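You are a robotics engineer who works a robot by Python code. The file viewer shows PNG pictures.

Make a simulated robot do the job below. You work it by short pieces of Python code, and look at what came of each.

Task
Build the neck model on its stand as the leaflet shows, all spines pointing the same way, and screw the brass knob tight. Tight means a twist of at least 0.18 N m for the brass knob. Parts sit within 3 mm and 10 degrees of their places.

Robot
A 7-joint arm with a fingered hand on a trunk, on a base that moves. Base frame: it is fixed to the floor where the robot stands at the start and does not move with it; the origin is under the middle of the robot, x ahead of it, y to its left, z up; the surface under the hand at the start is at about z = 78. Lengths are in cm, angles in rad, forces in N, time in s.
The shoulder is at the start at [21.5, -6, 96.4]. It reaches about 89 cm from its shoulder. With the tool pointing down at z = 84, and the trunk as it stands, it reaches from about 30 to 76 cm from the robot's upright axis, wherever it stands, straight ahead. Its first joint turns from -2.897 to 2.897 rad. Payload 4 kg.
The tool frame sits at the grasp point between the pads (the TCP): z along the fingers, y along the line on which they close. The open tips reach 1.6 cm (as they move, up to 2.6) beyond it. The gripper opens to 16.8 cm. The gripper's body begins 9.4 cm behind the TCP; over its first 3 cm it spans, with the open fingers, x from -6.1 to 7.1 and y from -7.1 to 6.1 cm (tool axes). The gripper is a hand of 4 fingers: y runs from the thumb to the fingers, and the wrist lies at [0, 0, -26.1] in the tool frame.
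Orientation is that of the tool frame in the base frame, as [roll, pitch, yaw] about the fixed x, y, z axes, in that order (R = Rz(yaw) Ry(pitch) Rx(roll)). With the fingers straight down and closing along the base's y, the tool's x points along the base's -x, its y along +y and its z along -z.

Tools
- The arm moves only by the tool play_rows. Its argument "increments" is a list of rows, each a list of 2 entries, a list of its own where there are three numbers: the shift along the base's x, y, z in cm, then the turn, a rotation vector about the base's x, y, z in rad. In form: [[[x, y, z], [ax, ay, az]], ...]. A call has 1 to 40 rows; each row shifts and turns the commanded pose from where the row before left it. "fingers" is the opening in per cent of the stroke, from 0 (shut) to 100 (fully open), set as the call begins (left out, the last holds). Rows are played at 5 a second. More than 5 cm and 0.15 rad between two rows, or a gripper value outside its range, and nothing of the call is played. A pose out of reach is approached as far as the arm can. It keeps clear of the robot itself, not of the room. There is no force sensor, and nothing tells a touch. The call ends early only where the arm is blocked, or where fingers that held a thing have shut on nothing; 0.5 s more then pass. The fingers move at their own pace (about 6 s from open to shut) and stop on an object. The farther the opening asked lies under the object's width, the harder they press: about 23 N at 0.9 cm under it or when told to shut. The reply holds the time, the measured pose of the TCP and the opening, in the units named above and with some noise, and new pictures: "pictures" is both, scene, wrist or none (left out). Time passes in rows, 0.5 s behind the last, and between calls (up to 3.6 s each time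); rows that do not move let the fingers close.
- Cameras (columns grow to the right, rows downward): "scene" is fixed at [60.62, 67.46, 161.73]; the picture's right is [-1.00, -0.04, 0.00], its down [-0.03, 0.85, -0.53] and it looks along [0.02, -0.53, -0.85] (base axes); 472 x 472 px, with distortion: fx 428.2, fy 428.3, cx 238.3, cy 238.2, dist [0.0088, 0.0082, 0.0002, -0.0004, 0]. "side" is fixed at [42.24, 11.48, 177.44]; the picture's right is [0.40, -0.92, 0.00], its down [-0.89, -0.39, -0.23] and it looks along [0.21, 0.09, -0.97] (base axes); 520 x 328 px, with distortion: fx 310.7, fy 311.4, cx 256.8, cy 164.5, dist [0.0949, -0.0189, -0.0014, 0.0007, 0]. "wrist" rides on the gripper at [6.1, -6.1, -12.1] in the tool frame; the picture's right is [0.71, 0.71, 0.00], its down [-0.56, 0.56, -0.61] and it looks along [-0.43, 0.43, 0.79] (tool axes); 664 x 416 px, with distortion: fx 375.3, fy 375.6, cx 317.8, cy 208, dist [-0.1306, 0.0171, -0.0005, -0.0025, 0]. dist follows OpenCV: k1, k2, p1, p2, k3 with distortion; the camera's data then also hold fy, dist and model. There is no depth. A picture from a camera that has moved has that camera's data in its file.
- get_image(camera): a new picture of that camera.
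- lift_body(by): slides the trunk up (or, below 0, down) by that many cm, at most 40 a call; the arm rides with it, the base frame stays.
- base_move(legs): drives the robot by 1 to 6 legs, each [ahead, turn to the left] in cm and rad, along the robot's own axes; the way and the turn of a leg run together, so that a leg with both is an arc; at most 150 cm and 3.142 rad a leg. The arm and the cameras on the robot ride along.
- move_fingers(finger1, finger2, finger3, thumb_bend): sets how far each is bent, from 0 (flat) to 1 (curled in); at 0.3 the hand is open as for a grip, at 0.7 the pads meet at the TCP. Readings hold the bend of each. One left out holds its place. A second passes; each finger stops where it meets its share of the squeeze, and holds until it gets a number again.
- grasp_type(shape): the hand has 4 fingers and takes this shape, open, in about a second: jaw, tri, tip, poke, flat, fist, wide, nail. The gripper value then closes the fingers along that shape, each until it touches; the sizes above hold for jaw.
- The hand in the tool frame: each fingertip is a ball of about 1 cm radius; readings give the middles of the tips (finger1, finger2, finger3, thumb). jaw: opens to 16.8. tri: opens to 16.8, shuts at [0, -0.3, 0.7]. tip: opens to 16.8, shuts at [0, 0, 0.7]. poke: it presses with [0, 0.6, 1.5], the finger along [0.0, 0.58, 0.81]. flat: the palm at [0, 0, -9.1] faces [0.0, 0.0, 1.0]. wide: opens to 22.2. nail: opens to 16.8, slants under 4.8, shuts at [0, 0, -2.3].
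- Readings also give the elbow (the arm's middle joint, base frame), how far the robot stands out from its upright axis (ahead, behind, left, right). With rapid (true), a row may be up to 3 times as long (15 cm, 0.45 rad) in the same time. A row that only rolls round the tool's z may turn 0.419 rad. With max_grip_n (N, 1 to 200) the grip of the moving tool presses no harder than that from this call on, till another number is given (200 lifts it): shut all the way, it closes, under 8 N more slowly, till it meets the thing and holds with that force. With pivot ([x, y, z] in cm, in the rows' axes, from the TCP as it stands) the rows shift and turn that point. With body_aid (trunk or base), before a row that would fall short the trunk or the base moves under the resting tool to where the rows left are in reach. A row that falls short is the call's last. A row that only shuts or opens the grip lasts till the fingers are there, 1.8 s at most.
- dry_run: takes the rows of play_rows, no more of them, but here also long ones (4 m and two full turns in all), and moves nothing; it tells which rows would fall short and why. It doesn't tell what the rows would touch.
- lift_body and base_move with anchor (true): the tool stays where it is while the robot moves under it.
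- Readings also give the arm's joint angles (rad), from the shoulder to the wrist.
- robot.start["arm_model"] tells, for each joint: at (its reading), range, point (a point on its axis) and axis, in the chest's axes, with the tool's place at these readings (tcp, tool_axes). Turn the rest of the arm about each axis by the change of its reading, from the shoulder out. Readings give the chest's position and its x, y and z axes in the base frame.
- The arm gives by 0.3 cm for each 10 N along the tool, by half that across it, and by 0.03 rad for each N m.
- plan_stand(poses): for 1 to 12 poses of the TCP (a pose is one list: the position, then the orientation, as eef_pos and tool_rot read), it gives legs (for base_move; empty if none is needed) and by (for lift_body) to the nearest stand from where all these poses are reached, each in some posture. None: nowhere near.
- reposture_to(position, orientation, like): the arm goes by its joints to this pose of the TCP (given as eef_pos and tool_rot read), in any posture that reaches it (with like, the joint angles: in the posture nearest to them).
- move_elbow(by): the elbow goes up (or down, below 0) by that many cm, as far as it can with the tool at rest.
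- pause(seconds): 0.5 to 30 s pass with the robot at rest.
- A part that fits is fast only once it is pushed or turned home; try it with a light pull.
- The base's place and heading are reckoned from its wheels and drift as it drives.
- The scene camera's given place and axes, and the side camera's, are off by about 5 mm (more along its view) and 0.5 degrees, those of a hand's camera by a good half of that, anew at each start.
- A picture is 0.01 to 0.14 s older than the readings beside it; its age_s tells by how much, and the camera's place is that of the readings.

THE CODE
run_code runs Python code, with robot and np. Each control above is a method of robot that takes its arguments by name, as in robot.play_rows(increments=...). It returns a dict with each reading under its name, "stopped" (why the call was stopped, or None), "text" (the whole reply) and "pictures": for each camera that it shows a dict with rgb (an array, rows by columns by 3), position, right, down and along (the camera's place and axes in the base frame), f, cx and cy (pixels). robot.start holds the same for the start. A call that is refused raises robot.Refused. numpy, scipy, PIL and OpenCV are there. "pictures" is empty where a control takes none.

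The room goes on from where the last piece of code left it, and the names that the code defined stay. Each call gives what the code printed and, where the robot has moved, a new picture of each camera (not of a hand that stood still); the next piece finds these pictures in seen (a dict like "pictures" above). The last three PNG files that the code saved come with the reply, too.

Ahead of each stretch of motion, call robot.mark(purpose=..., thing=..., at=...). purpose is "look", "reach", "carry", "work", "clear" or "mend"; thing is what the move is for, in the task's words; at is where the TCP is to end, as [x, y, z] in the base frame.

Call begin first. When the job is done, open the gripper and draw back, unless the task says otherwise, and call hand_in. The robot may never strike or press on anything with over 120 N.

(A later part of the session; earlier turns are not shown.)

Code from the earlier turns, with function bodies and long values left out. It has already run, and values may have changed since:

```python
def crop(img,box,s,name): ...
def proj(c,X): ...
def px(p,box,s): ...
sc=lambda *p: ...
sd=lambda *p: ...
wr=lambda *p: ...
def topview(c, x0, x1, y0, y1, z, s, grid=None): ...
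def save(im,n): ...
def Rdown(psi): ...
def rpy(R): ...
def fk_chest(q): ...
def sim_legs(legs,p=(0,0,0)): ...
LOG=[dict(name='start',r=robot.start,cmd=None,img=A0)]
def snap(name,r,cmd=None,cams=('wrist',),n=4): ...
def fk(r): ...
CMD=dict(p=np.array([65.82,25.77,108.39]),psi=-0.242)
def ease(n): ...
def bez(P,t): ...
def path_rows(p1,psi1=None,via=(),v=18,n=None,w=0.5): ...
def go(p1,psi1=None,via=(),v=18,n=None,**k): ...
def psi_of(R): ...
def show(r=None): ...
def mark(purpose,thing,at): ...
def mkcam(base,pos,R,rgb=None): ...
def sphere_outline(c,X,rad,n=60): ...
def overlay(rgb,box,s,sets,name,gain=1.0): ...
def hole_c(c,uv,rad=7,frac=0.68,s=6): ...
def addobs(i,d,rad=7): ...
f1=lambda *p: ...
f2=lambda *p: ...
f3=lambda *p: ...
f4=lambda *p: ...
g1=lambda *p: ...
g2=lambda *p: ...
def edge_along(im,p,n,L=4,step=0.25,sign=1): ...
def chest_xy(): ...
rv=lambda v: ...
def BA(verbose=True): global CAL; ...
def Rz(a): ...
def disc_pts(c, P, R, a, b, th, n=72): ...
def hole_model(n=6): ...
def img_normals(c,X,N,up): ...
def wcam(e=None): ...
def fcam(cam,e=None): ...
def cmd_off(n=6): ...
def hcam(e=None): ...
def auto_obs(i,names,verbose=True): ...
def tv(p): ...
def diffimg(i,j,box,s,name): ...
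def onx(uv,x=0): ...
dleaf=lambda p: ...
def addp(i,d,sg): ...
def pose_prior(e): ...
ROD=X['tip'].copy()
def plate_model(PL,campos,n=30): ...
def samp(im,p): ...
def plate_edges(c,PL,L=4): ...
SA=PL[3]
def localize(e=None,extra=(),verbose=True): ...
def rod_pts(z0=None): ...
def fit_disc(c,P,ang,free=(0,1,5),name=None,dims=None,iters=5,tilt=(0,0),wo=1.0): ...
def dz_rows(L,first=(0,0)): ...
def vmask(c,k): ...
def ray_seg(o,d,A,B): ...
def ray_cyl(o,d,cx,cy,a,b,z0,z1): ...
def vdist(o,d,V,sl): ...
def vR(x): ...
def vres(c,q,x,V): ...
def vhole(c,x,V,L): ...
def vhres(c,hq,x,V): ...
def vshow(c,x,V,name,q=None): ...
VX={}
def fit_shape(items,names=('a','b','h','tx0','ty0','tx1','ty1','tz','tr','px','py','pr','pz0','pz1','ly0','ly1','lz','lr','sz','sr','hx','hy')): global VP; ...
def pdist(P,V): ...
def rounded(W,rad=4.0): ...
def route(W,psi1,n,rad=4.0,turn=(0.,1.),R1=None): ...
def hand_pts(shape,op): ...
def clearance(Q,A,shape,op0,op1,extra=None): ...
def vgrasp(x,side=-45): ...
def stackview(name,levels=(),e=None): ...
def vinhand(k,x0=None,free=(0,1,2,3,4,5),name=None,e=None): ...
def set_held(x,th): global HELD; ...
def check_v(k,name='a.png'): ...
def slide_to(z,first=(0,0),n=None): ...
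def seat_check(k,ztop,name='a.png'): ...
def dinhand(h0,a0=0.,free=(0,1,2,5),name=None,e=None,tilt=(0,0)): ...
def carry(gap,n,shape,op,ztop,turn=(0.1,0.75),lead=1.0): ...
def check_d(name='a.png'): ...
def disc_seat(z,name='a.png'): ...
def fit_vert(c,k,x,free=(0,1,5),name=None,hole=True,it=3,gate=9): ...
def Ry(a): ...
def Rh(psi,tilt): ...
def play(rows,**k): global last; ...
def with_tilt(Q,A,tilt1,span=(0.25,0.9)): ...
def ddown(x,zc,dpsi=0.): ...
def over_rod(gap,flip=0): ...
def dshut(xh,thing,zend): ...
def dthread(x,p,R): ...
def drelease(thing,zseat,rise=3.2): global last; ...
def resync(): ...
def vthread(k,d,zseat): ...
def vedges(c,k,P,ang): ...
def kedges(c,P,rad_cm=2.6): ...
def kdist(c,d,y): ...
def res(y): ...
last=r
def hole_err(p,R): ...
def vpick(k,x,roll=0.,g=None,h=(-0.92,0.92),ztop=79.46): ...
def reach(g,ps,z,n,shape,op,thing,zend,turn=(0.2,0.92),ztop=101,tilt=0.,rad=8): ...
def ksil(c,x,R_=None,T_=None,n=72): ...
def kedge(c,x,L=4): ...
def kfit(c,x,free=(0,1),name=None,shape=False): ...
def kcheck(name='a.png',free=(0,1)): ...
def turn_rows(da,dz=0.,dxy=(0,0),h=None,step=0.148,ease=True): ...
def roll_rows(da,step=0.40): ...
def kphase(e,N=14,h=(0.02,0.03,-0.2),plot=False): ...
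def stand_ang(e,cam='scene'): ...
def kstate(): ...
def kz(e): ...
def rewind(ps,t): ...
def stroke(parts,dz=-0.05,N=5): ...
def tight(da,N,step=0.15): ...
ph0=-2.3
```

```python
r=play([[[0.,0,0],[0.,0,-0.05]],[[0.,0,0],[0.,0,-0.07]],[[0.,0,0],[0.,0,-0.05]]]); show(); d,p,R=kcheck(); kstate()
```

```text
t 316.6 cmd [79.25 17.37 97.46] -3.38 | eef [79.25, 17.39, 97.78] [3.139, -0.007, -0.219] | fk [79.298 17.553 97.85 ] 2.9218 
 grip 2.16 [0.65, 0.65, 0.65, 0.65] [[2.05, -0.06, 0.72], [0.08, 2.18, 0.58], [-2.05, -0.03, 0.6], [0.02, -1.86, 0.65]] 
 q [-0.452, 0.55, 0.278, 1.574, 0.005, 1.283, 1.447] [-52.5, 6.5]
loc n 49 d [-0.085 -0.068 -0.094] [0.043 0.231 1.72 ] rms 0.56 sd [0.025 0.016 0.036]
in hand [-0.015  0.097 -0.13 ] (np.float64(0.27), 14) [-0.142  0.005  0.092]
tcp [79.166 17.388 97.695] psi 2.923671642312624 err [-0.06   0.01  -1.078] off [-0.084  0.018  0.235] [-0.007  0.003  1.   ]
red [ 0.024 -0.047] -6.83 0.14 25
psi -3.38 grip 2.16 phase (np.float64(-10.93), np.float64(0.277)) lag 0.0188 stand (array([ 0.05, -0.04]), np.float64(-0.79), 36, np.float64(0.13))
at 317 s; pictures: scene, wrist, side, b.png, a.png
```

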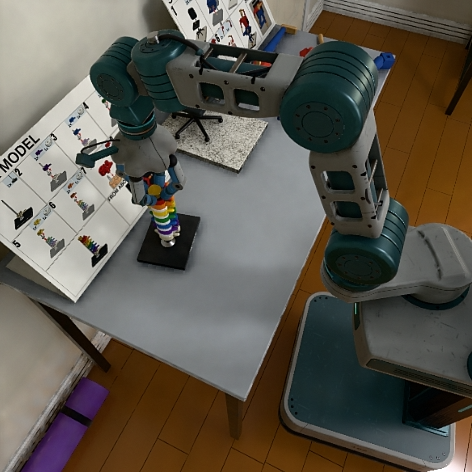

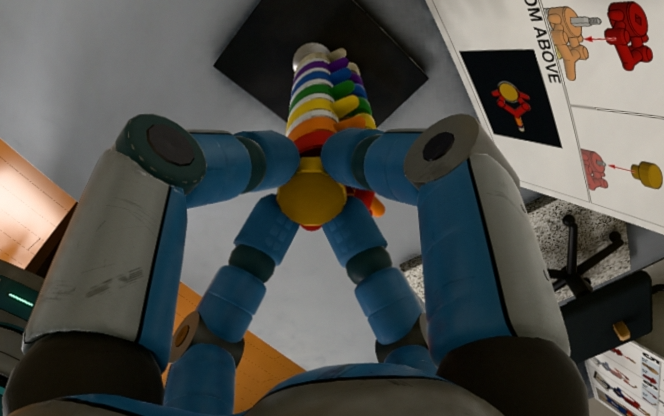

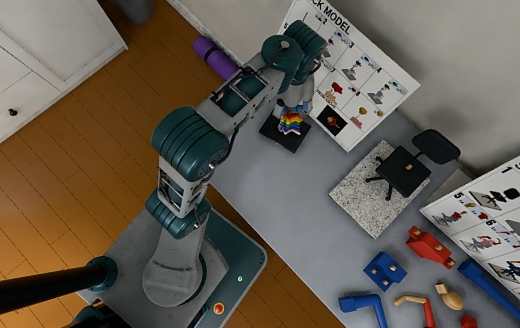

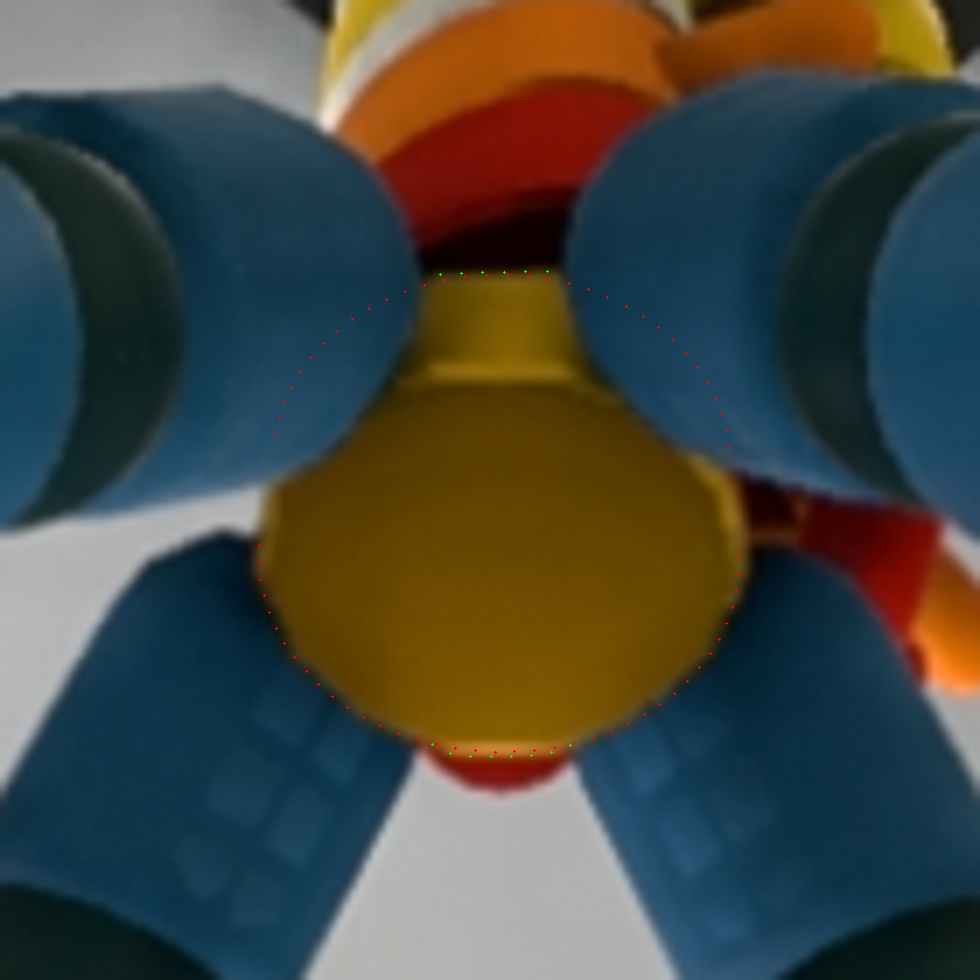

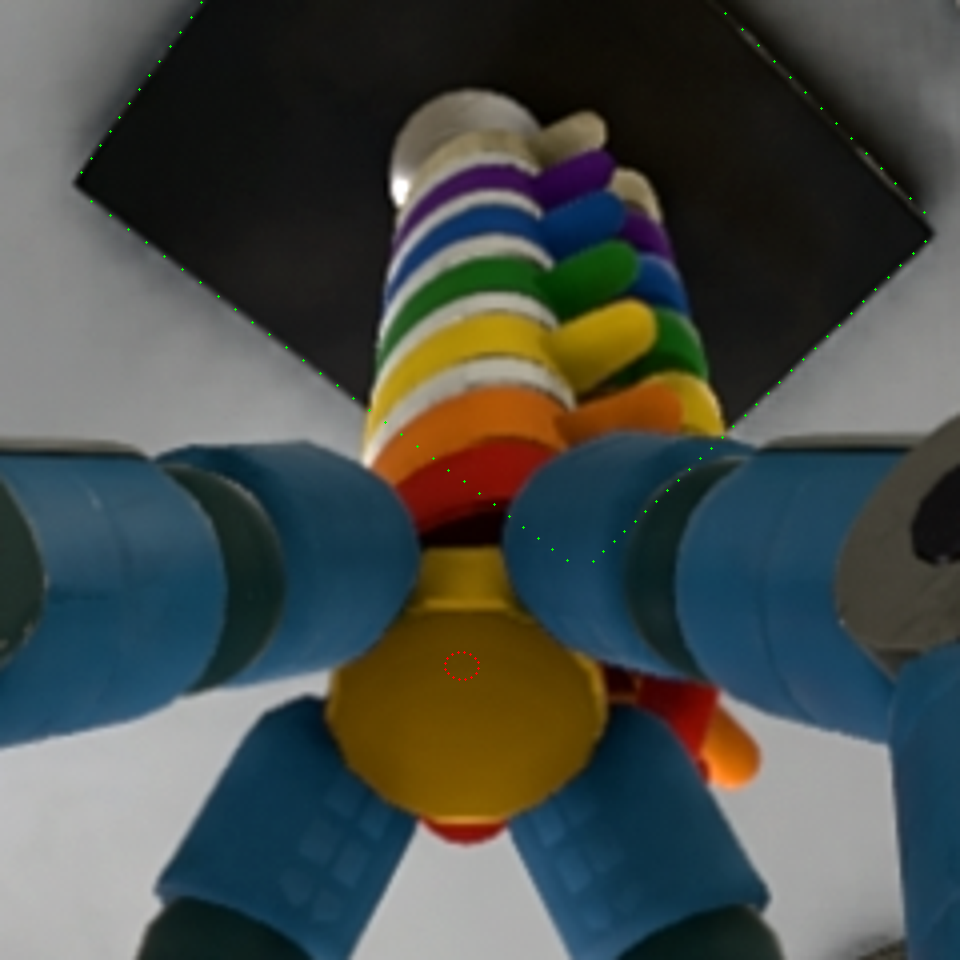

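```python
p0=CMD['p']; mark('clear','brass knob',[p0[0],p0[1],p0[2]+4.8])
r=play([[[0.,0,0.3],[0.,0,0.015]],[[0.,0,0.05],[0.,0,0]]]+dz_rows(-4.45*np.array([0.1,0.25,0.3,0.22,0.13])),fingers=50); show()
e=snap('fin',last,dict(CMD),('wrist','scene','side'))
print(stand_ang(e),stand_ang(e,'wrist'))
c,p,R=localize()
for k,z in (('red',95.84),('orange',94.33),('yellow',92.05),('green',89.8),('blue',87.5),('purple',85.3)):
    try:
        x,er,n=fit_vert(c,k,np.r_[ROD[:2],z,0,0,SA-(0.1 if k=='red' else 0.02),VX[k][6]],(0,1,5),{'red':'a.png','orange':'b.png'}.get(k),hole=False); print(k,x[:2]-ROD[:2],np.degrees(x[5]-SA).round(2)+0.7,er.round(2),n)
    except Exception as ex: print(k,ex)
print(kfit(c,np.r_[ROD[:2],97.7,0,0],(0,1,2),'c.png'))
```

```text
t 319.1 cmd [ 79.25  17.37 102.26] -3.365 | eef [79.23, 17.44, 102.4] [-3.134, -0.005, -0.221] | fk [ 79.262  17.411 102.393] 2.9194 
 grip 8.38 [0.5, 0.5, 0.5, 0.5] [[5.06, -0.02, 0.73], [0.02, 5.11, 0.76], [-5.1, 0.01, 0.72], [-0.02, -5.17, 0.63]] 
 q [-0.459, 0.578, 0.269, 1.429, -0.047, 1.44, 1.48] [-52.5, 6.5]
(array([ 0.05, -0.04]), np.float64(-0.78), 36, np.float64(0.13)) (array([-0.  ,  0.15]), np.float64(-0.73), 36, np.float64(0.14))
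loc n 36 d [-0.055 -0.161 -0.088] [-0.127  0.183  0.764] rms 0.44 sd [0.027 0.02  0.051]
red [-0.006 -0.09 ] -5.24 0.18 134
orange [-0.004 -0.087] -4.58 0.45 80
yellow [-0.577 -0.125] -2.45 0.76 71
green [ 0.004 -0.128] 0.38999999999999996 0.14 24
blue [-0.735  0.508] 14.319999999999999 0.68 20
purple [ 0.016 -0.11 ] 1.24 0.16 19
(array([79.29 , 17.306, 97.836,  0.   ,  0.   ]), np.float64(0.48), 70, [1.355, 0.94])
at 319 s; pictures: scene, wrist, side, a.png, b.png, c.png
```

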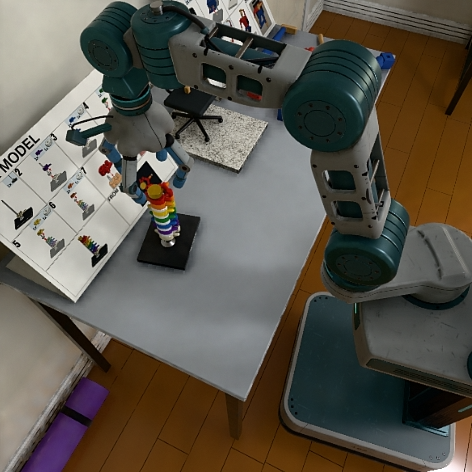

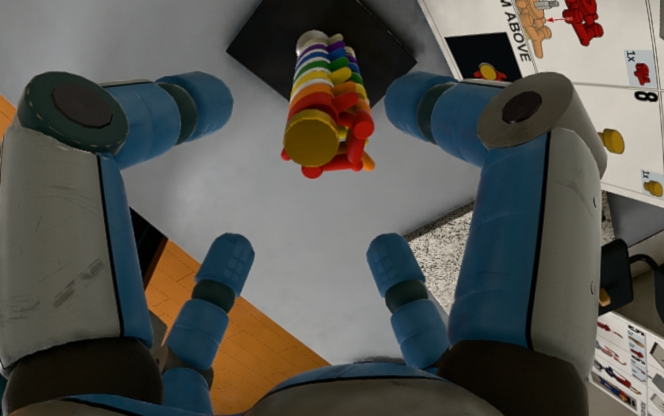

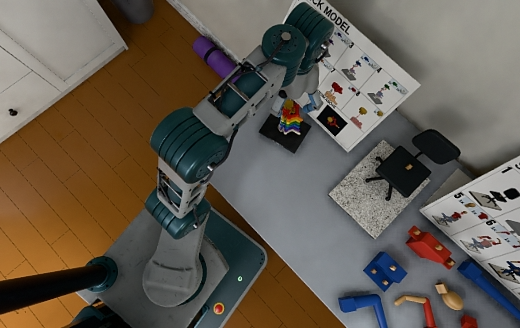

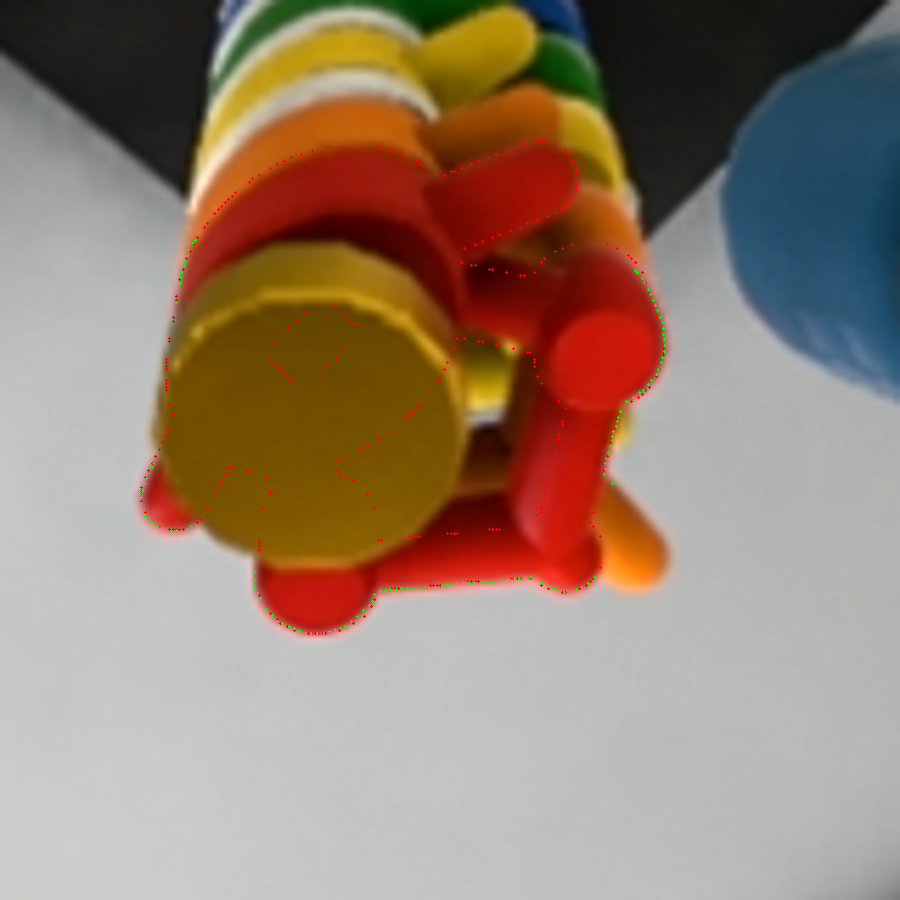

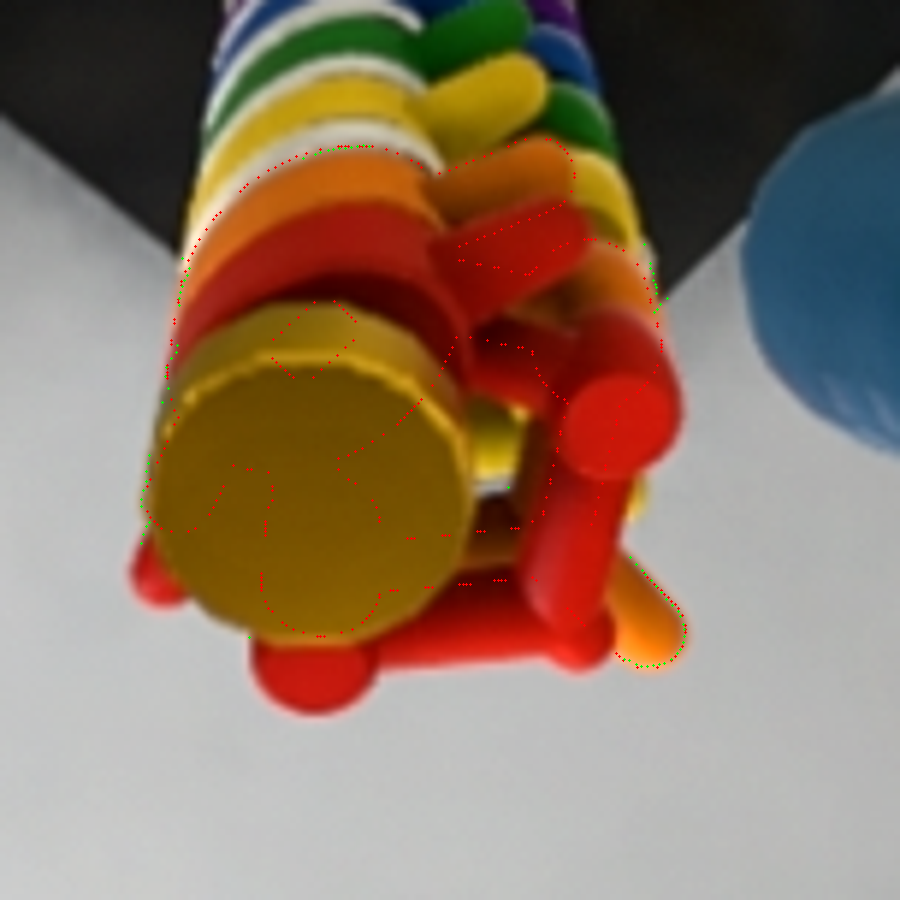

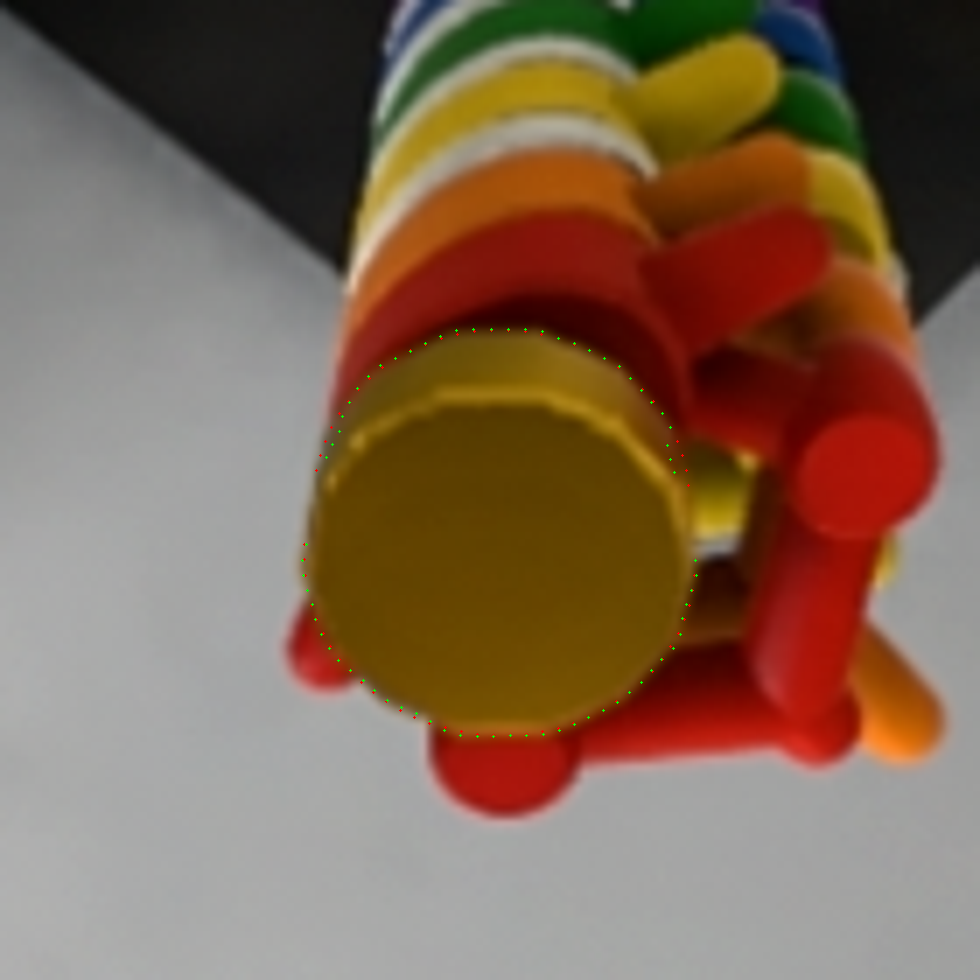

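```python
for e_,h in [(LOG[-5],-0.1),(LOG[-4],-0.1),(LOG[-3],-0.1),(LOG[-2],-0.1),(LOG[-1],-4.55)]:
    ph=kphase(e_,h=(0,0.03,h)); print('knob angle',round((ph[0]+np.degrees(psi_of(pose_prior(e_)[1])))%(360/14),1),ph)
p0=CMD['p']; t=np.array([66,19,109.])
rows,Q,A=route([[p0[0]-1,p0[1],106],t],CMD['psi'],8,rad=4); print(clearance(Q,A,'jaw',8.4,12))
tx=robot.dry_run(increments=rows)['text']; assert tx.startswith('every row'),tx
mark('clear','neck model',t); r=play(rows,fingers=80); show()
e=snap('end',last,dict(CMD),('scene','side'),n=6); print(stand_ang(e))
c=fcam('scene'); crop(c['rgb'],(120,170,215,280),9,'a.png')
c=fcam('side'); u=proj(c,np.r_[ROD[:2],88]).astype(int); crop(c['rgb'],(u[0]-40,u[1]-40,u[0]+40,u[1]+40),11,'b.png')
crop(np.hstack([robot.start['pictures']['scene']['rgb'],e['img']['scene']['rgb']]),(0,0,944,472),1.7,'c.png')
```

```text
knob angle 20.5 (np.float64(-3.4), np.float64(0.226))
knob angle 12.1 (np.float64(6.05), np.float64(0.189))
knob angle 7.6 (np.float64(10.84), np.float64(0.211))
knob angle 2.2 (np.float64(-10.96), np.float64(0.278))
knob angle 1.5 (np.float64(-11.5), np.float64(0.143))
[ 5.38 14.49]
t 321.2 cmd [ 66.  19. 109.] -3.365 | eef [66.02, 19.07, 109.11] [3.141, -0.001, -0.221] | fk [ 65.958  19.079 109.147] 2.9218 
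 grip 13.36 [0.38, 0.38, 0.38, 0.39] [[7.54, 0.02, 0.66], [0.03, 7.63, 0.72], [-7.7, 0.05, 0.71], [-0.1, -7.57, 0.56]] 
 q [-0.421, 0.614, -0.227, 1.759, 0.024, 1.609, 1.333] [-52.5, 6.5]
(array([ 0.05, -0.04]), np.float64(-0.79), 36, np.float64(0.13))
at 321 s; pictures: scene, wrist, side, a.png, b.png, c.png
```

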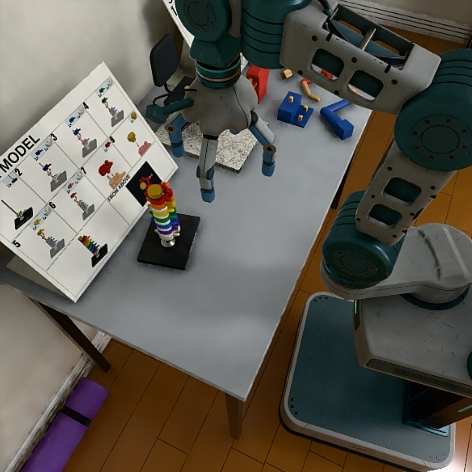

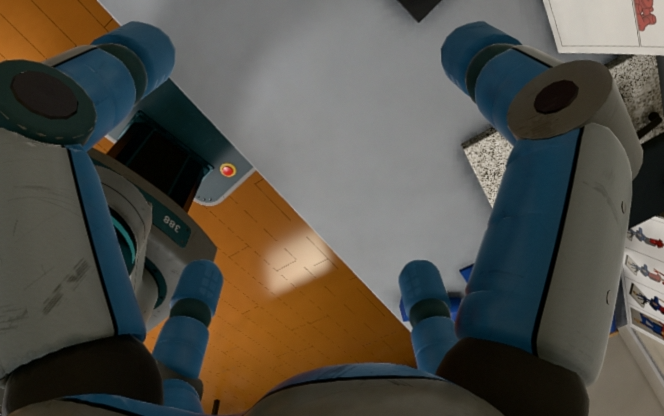

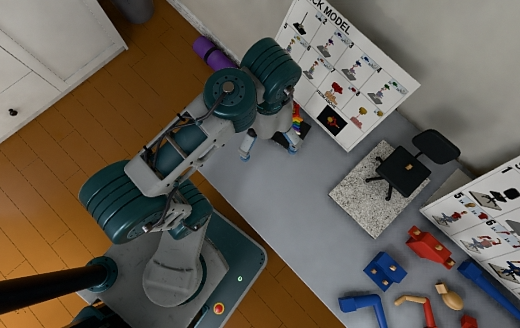

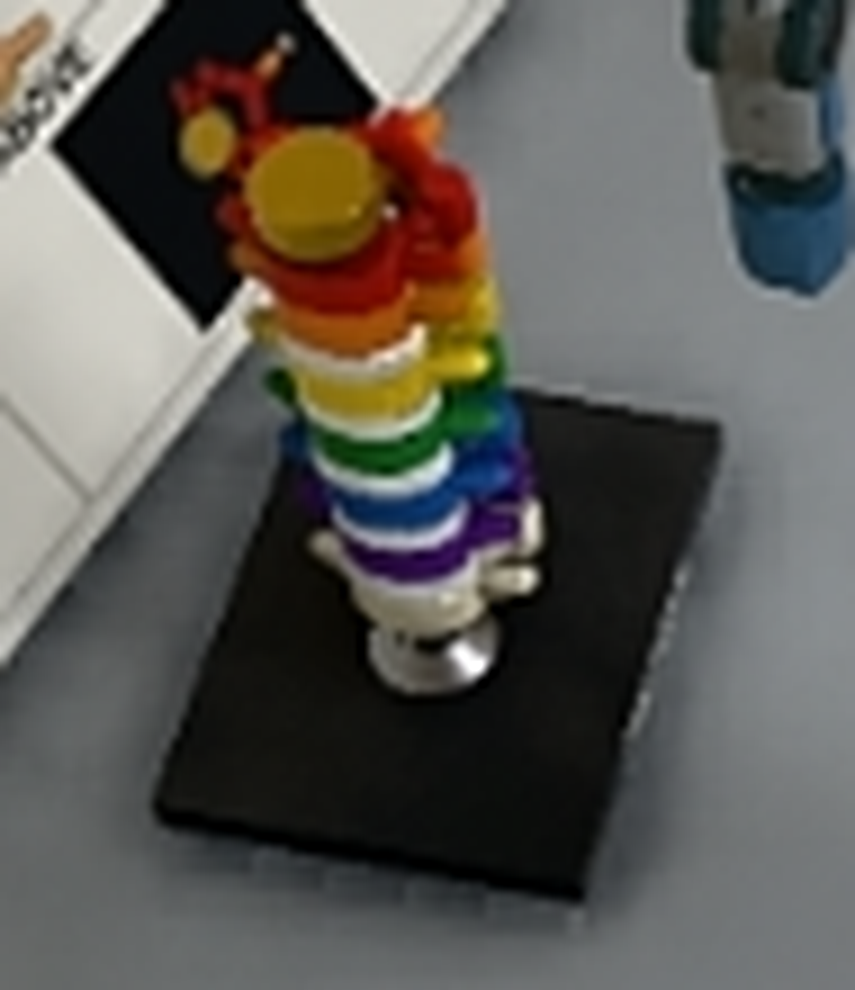

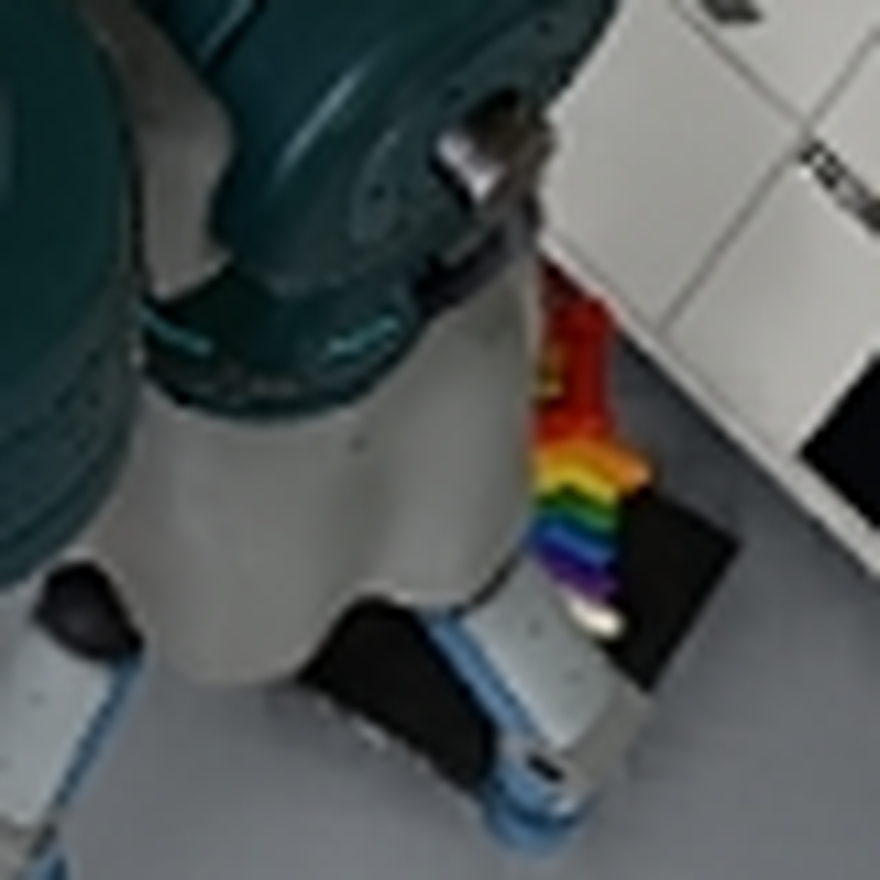

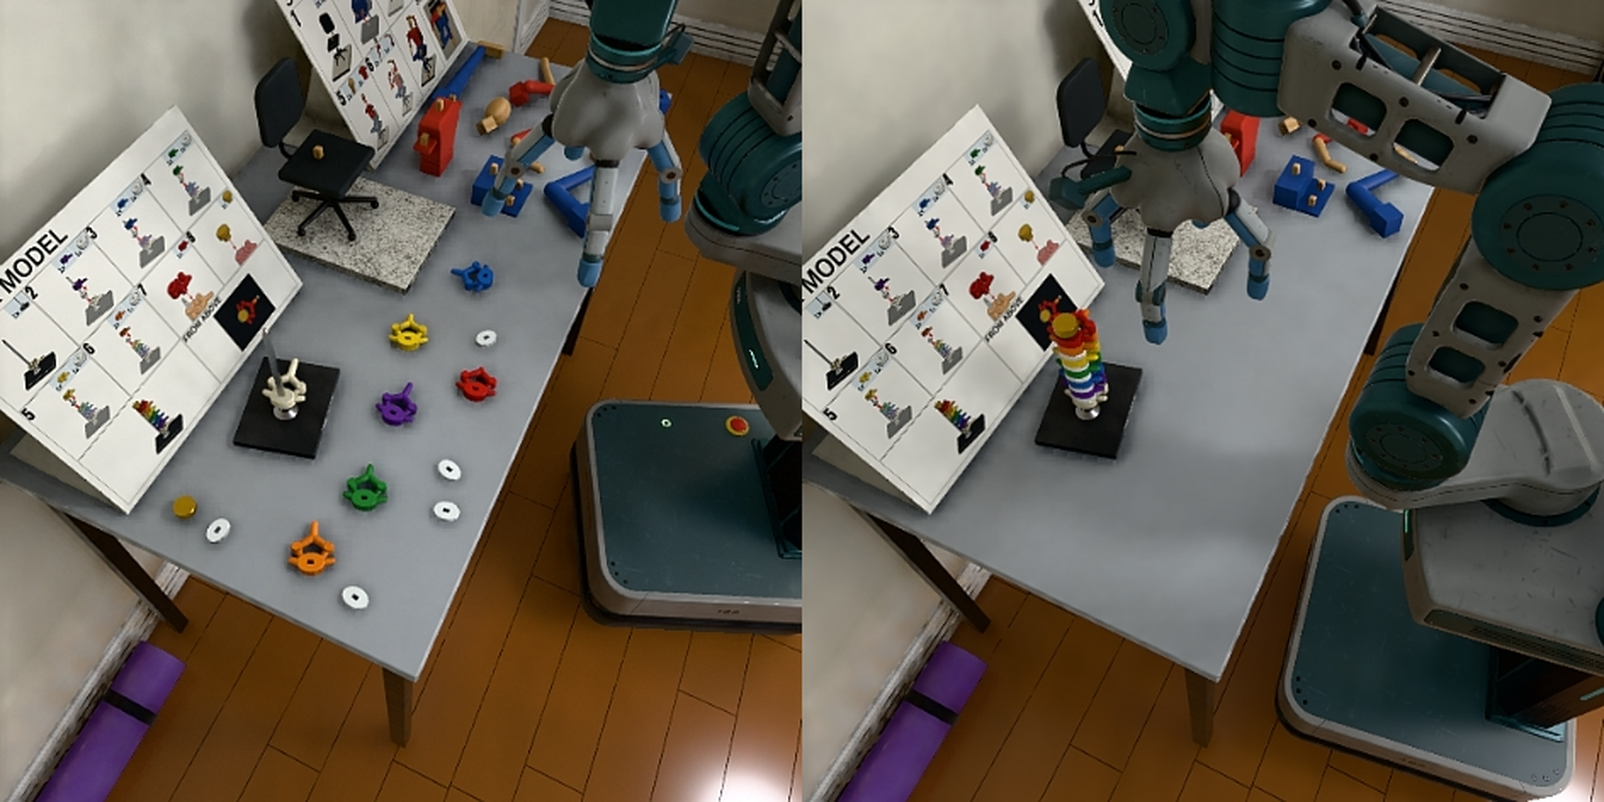

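Request:
hand_in()

```text
Handed in.
```

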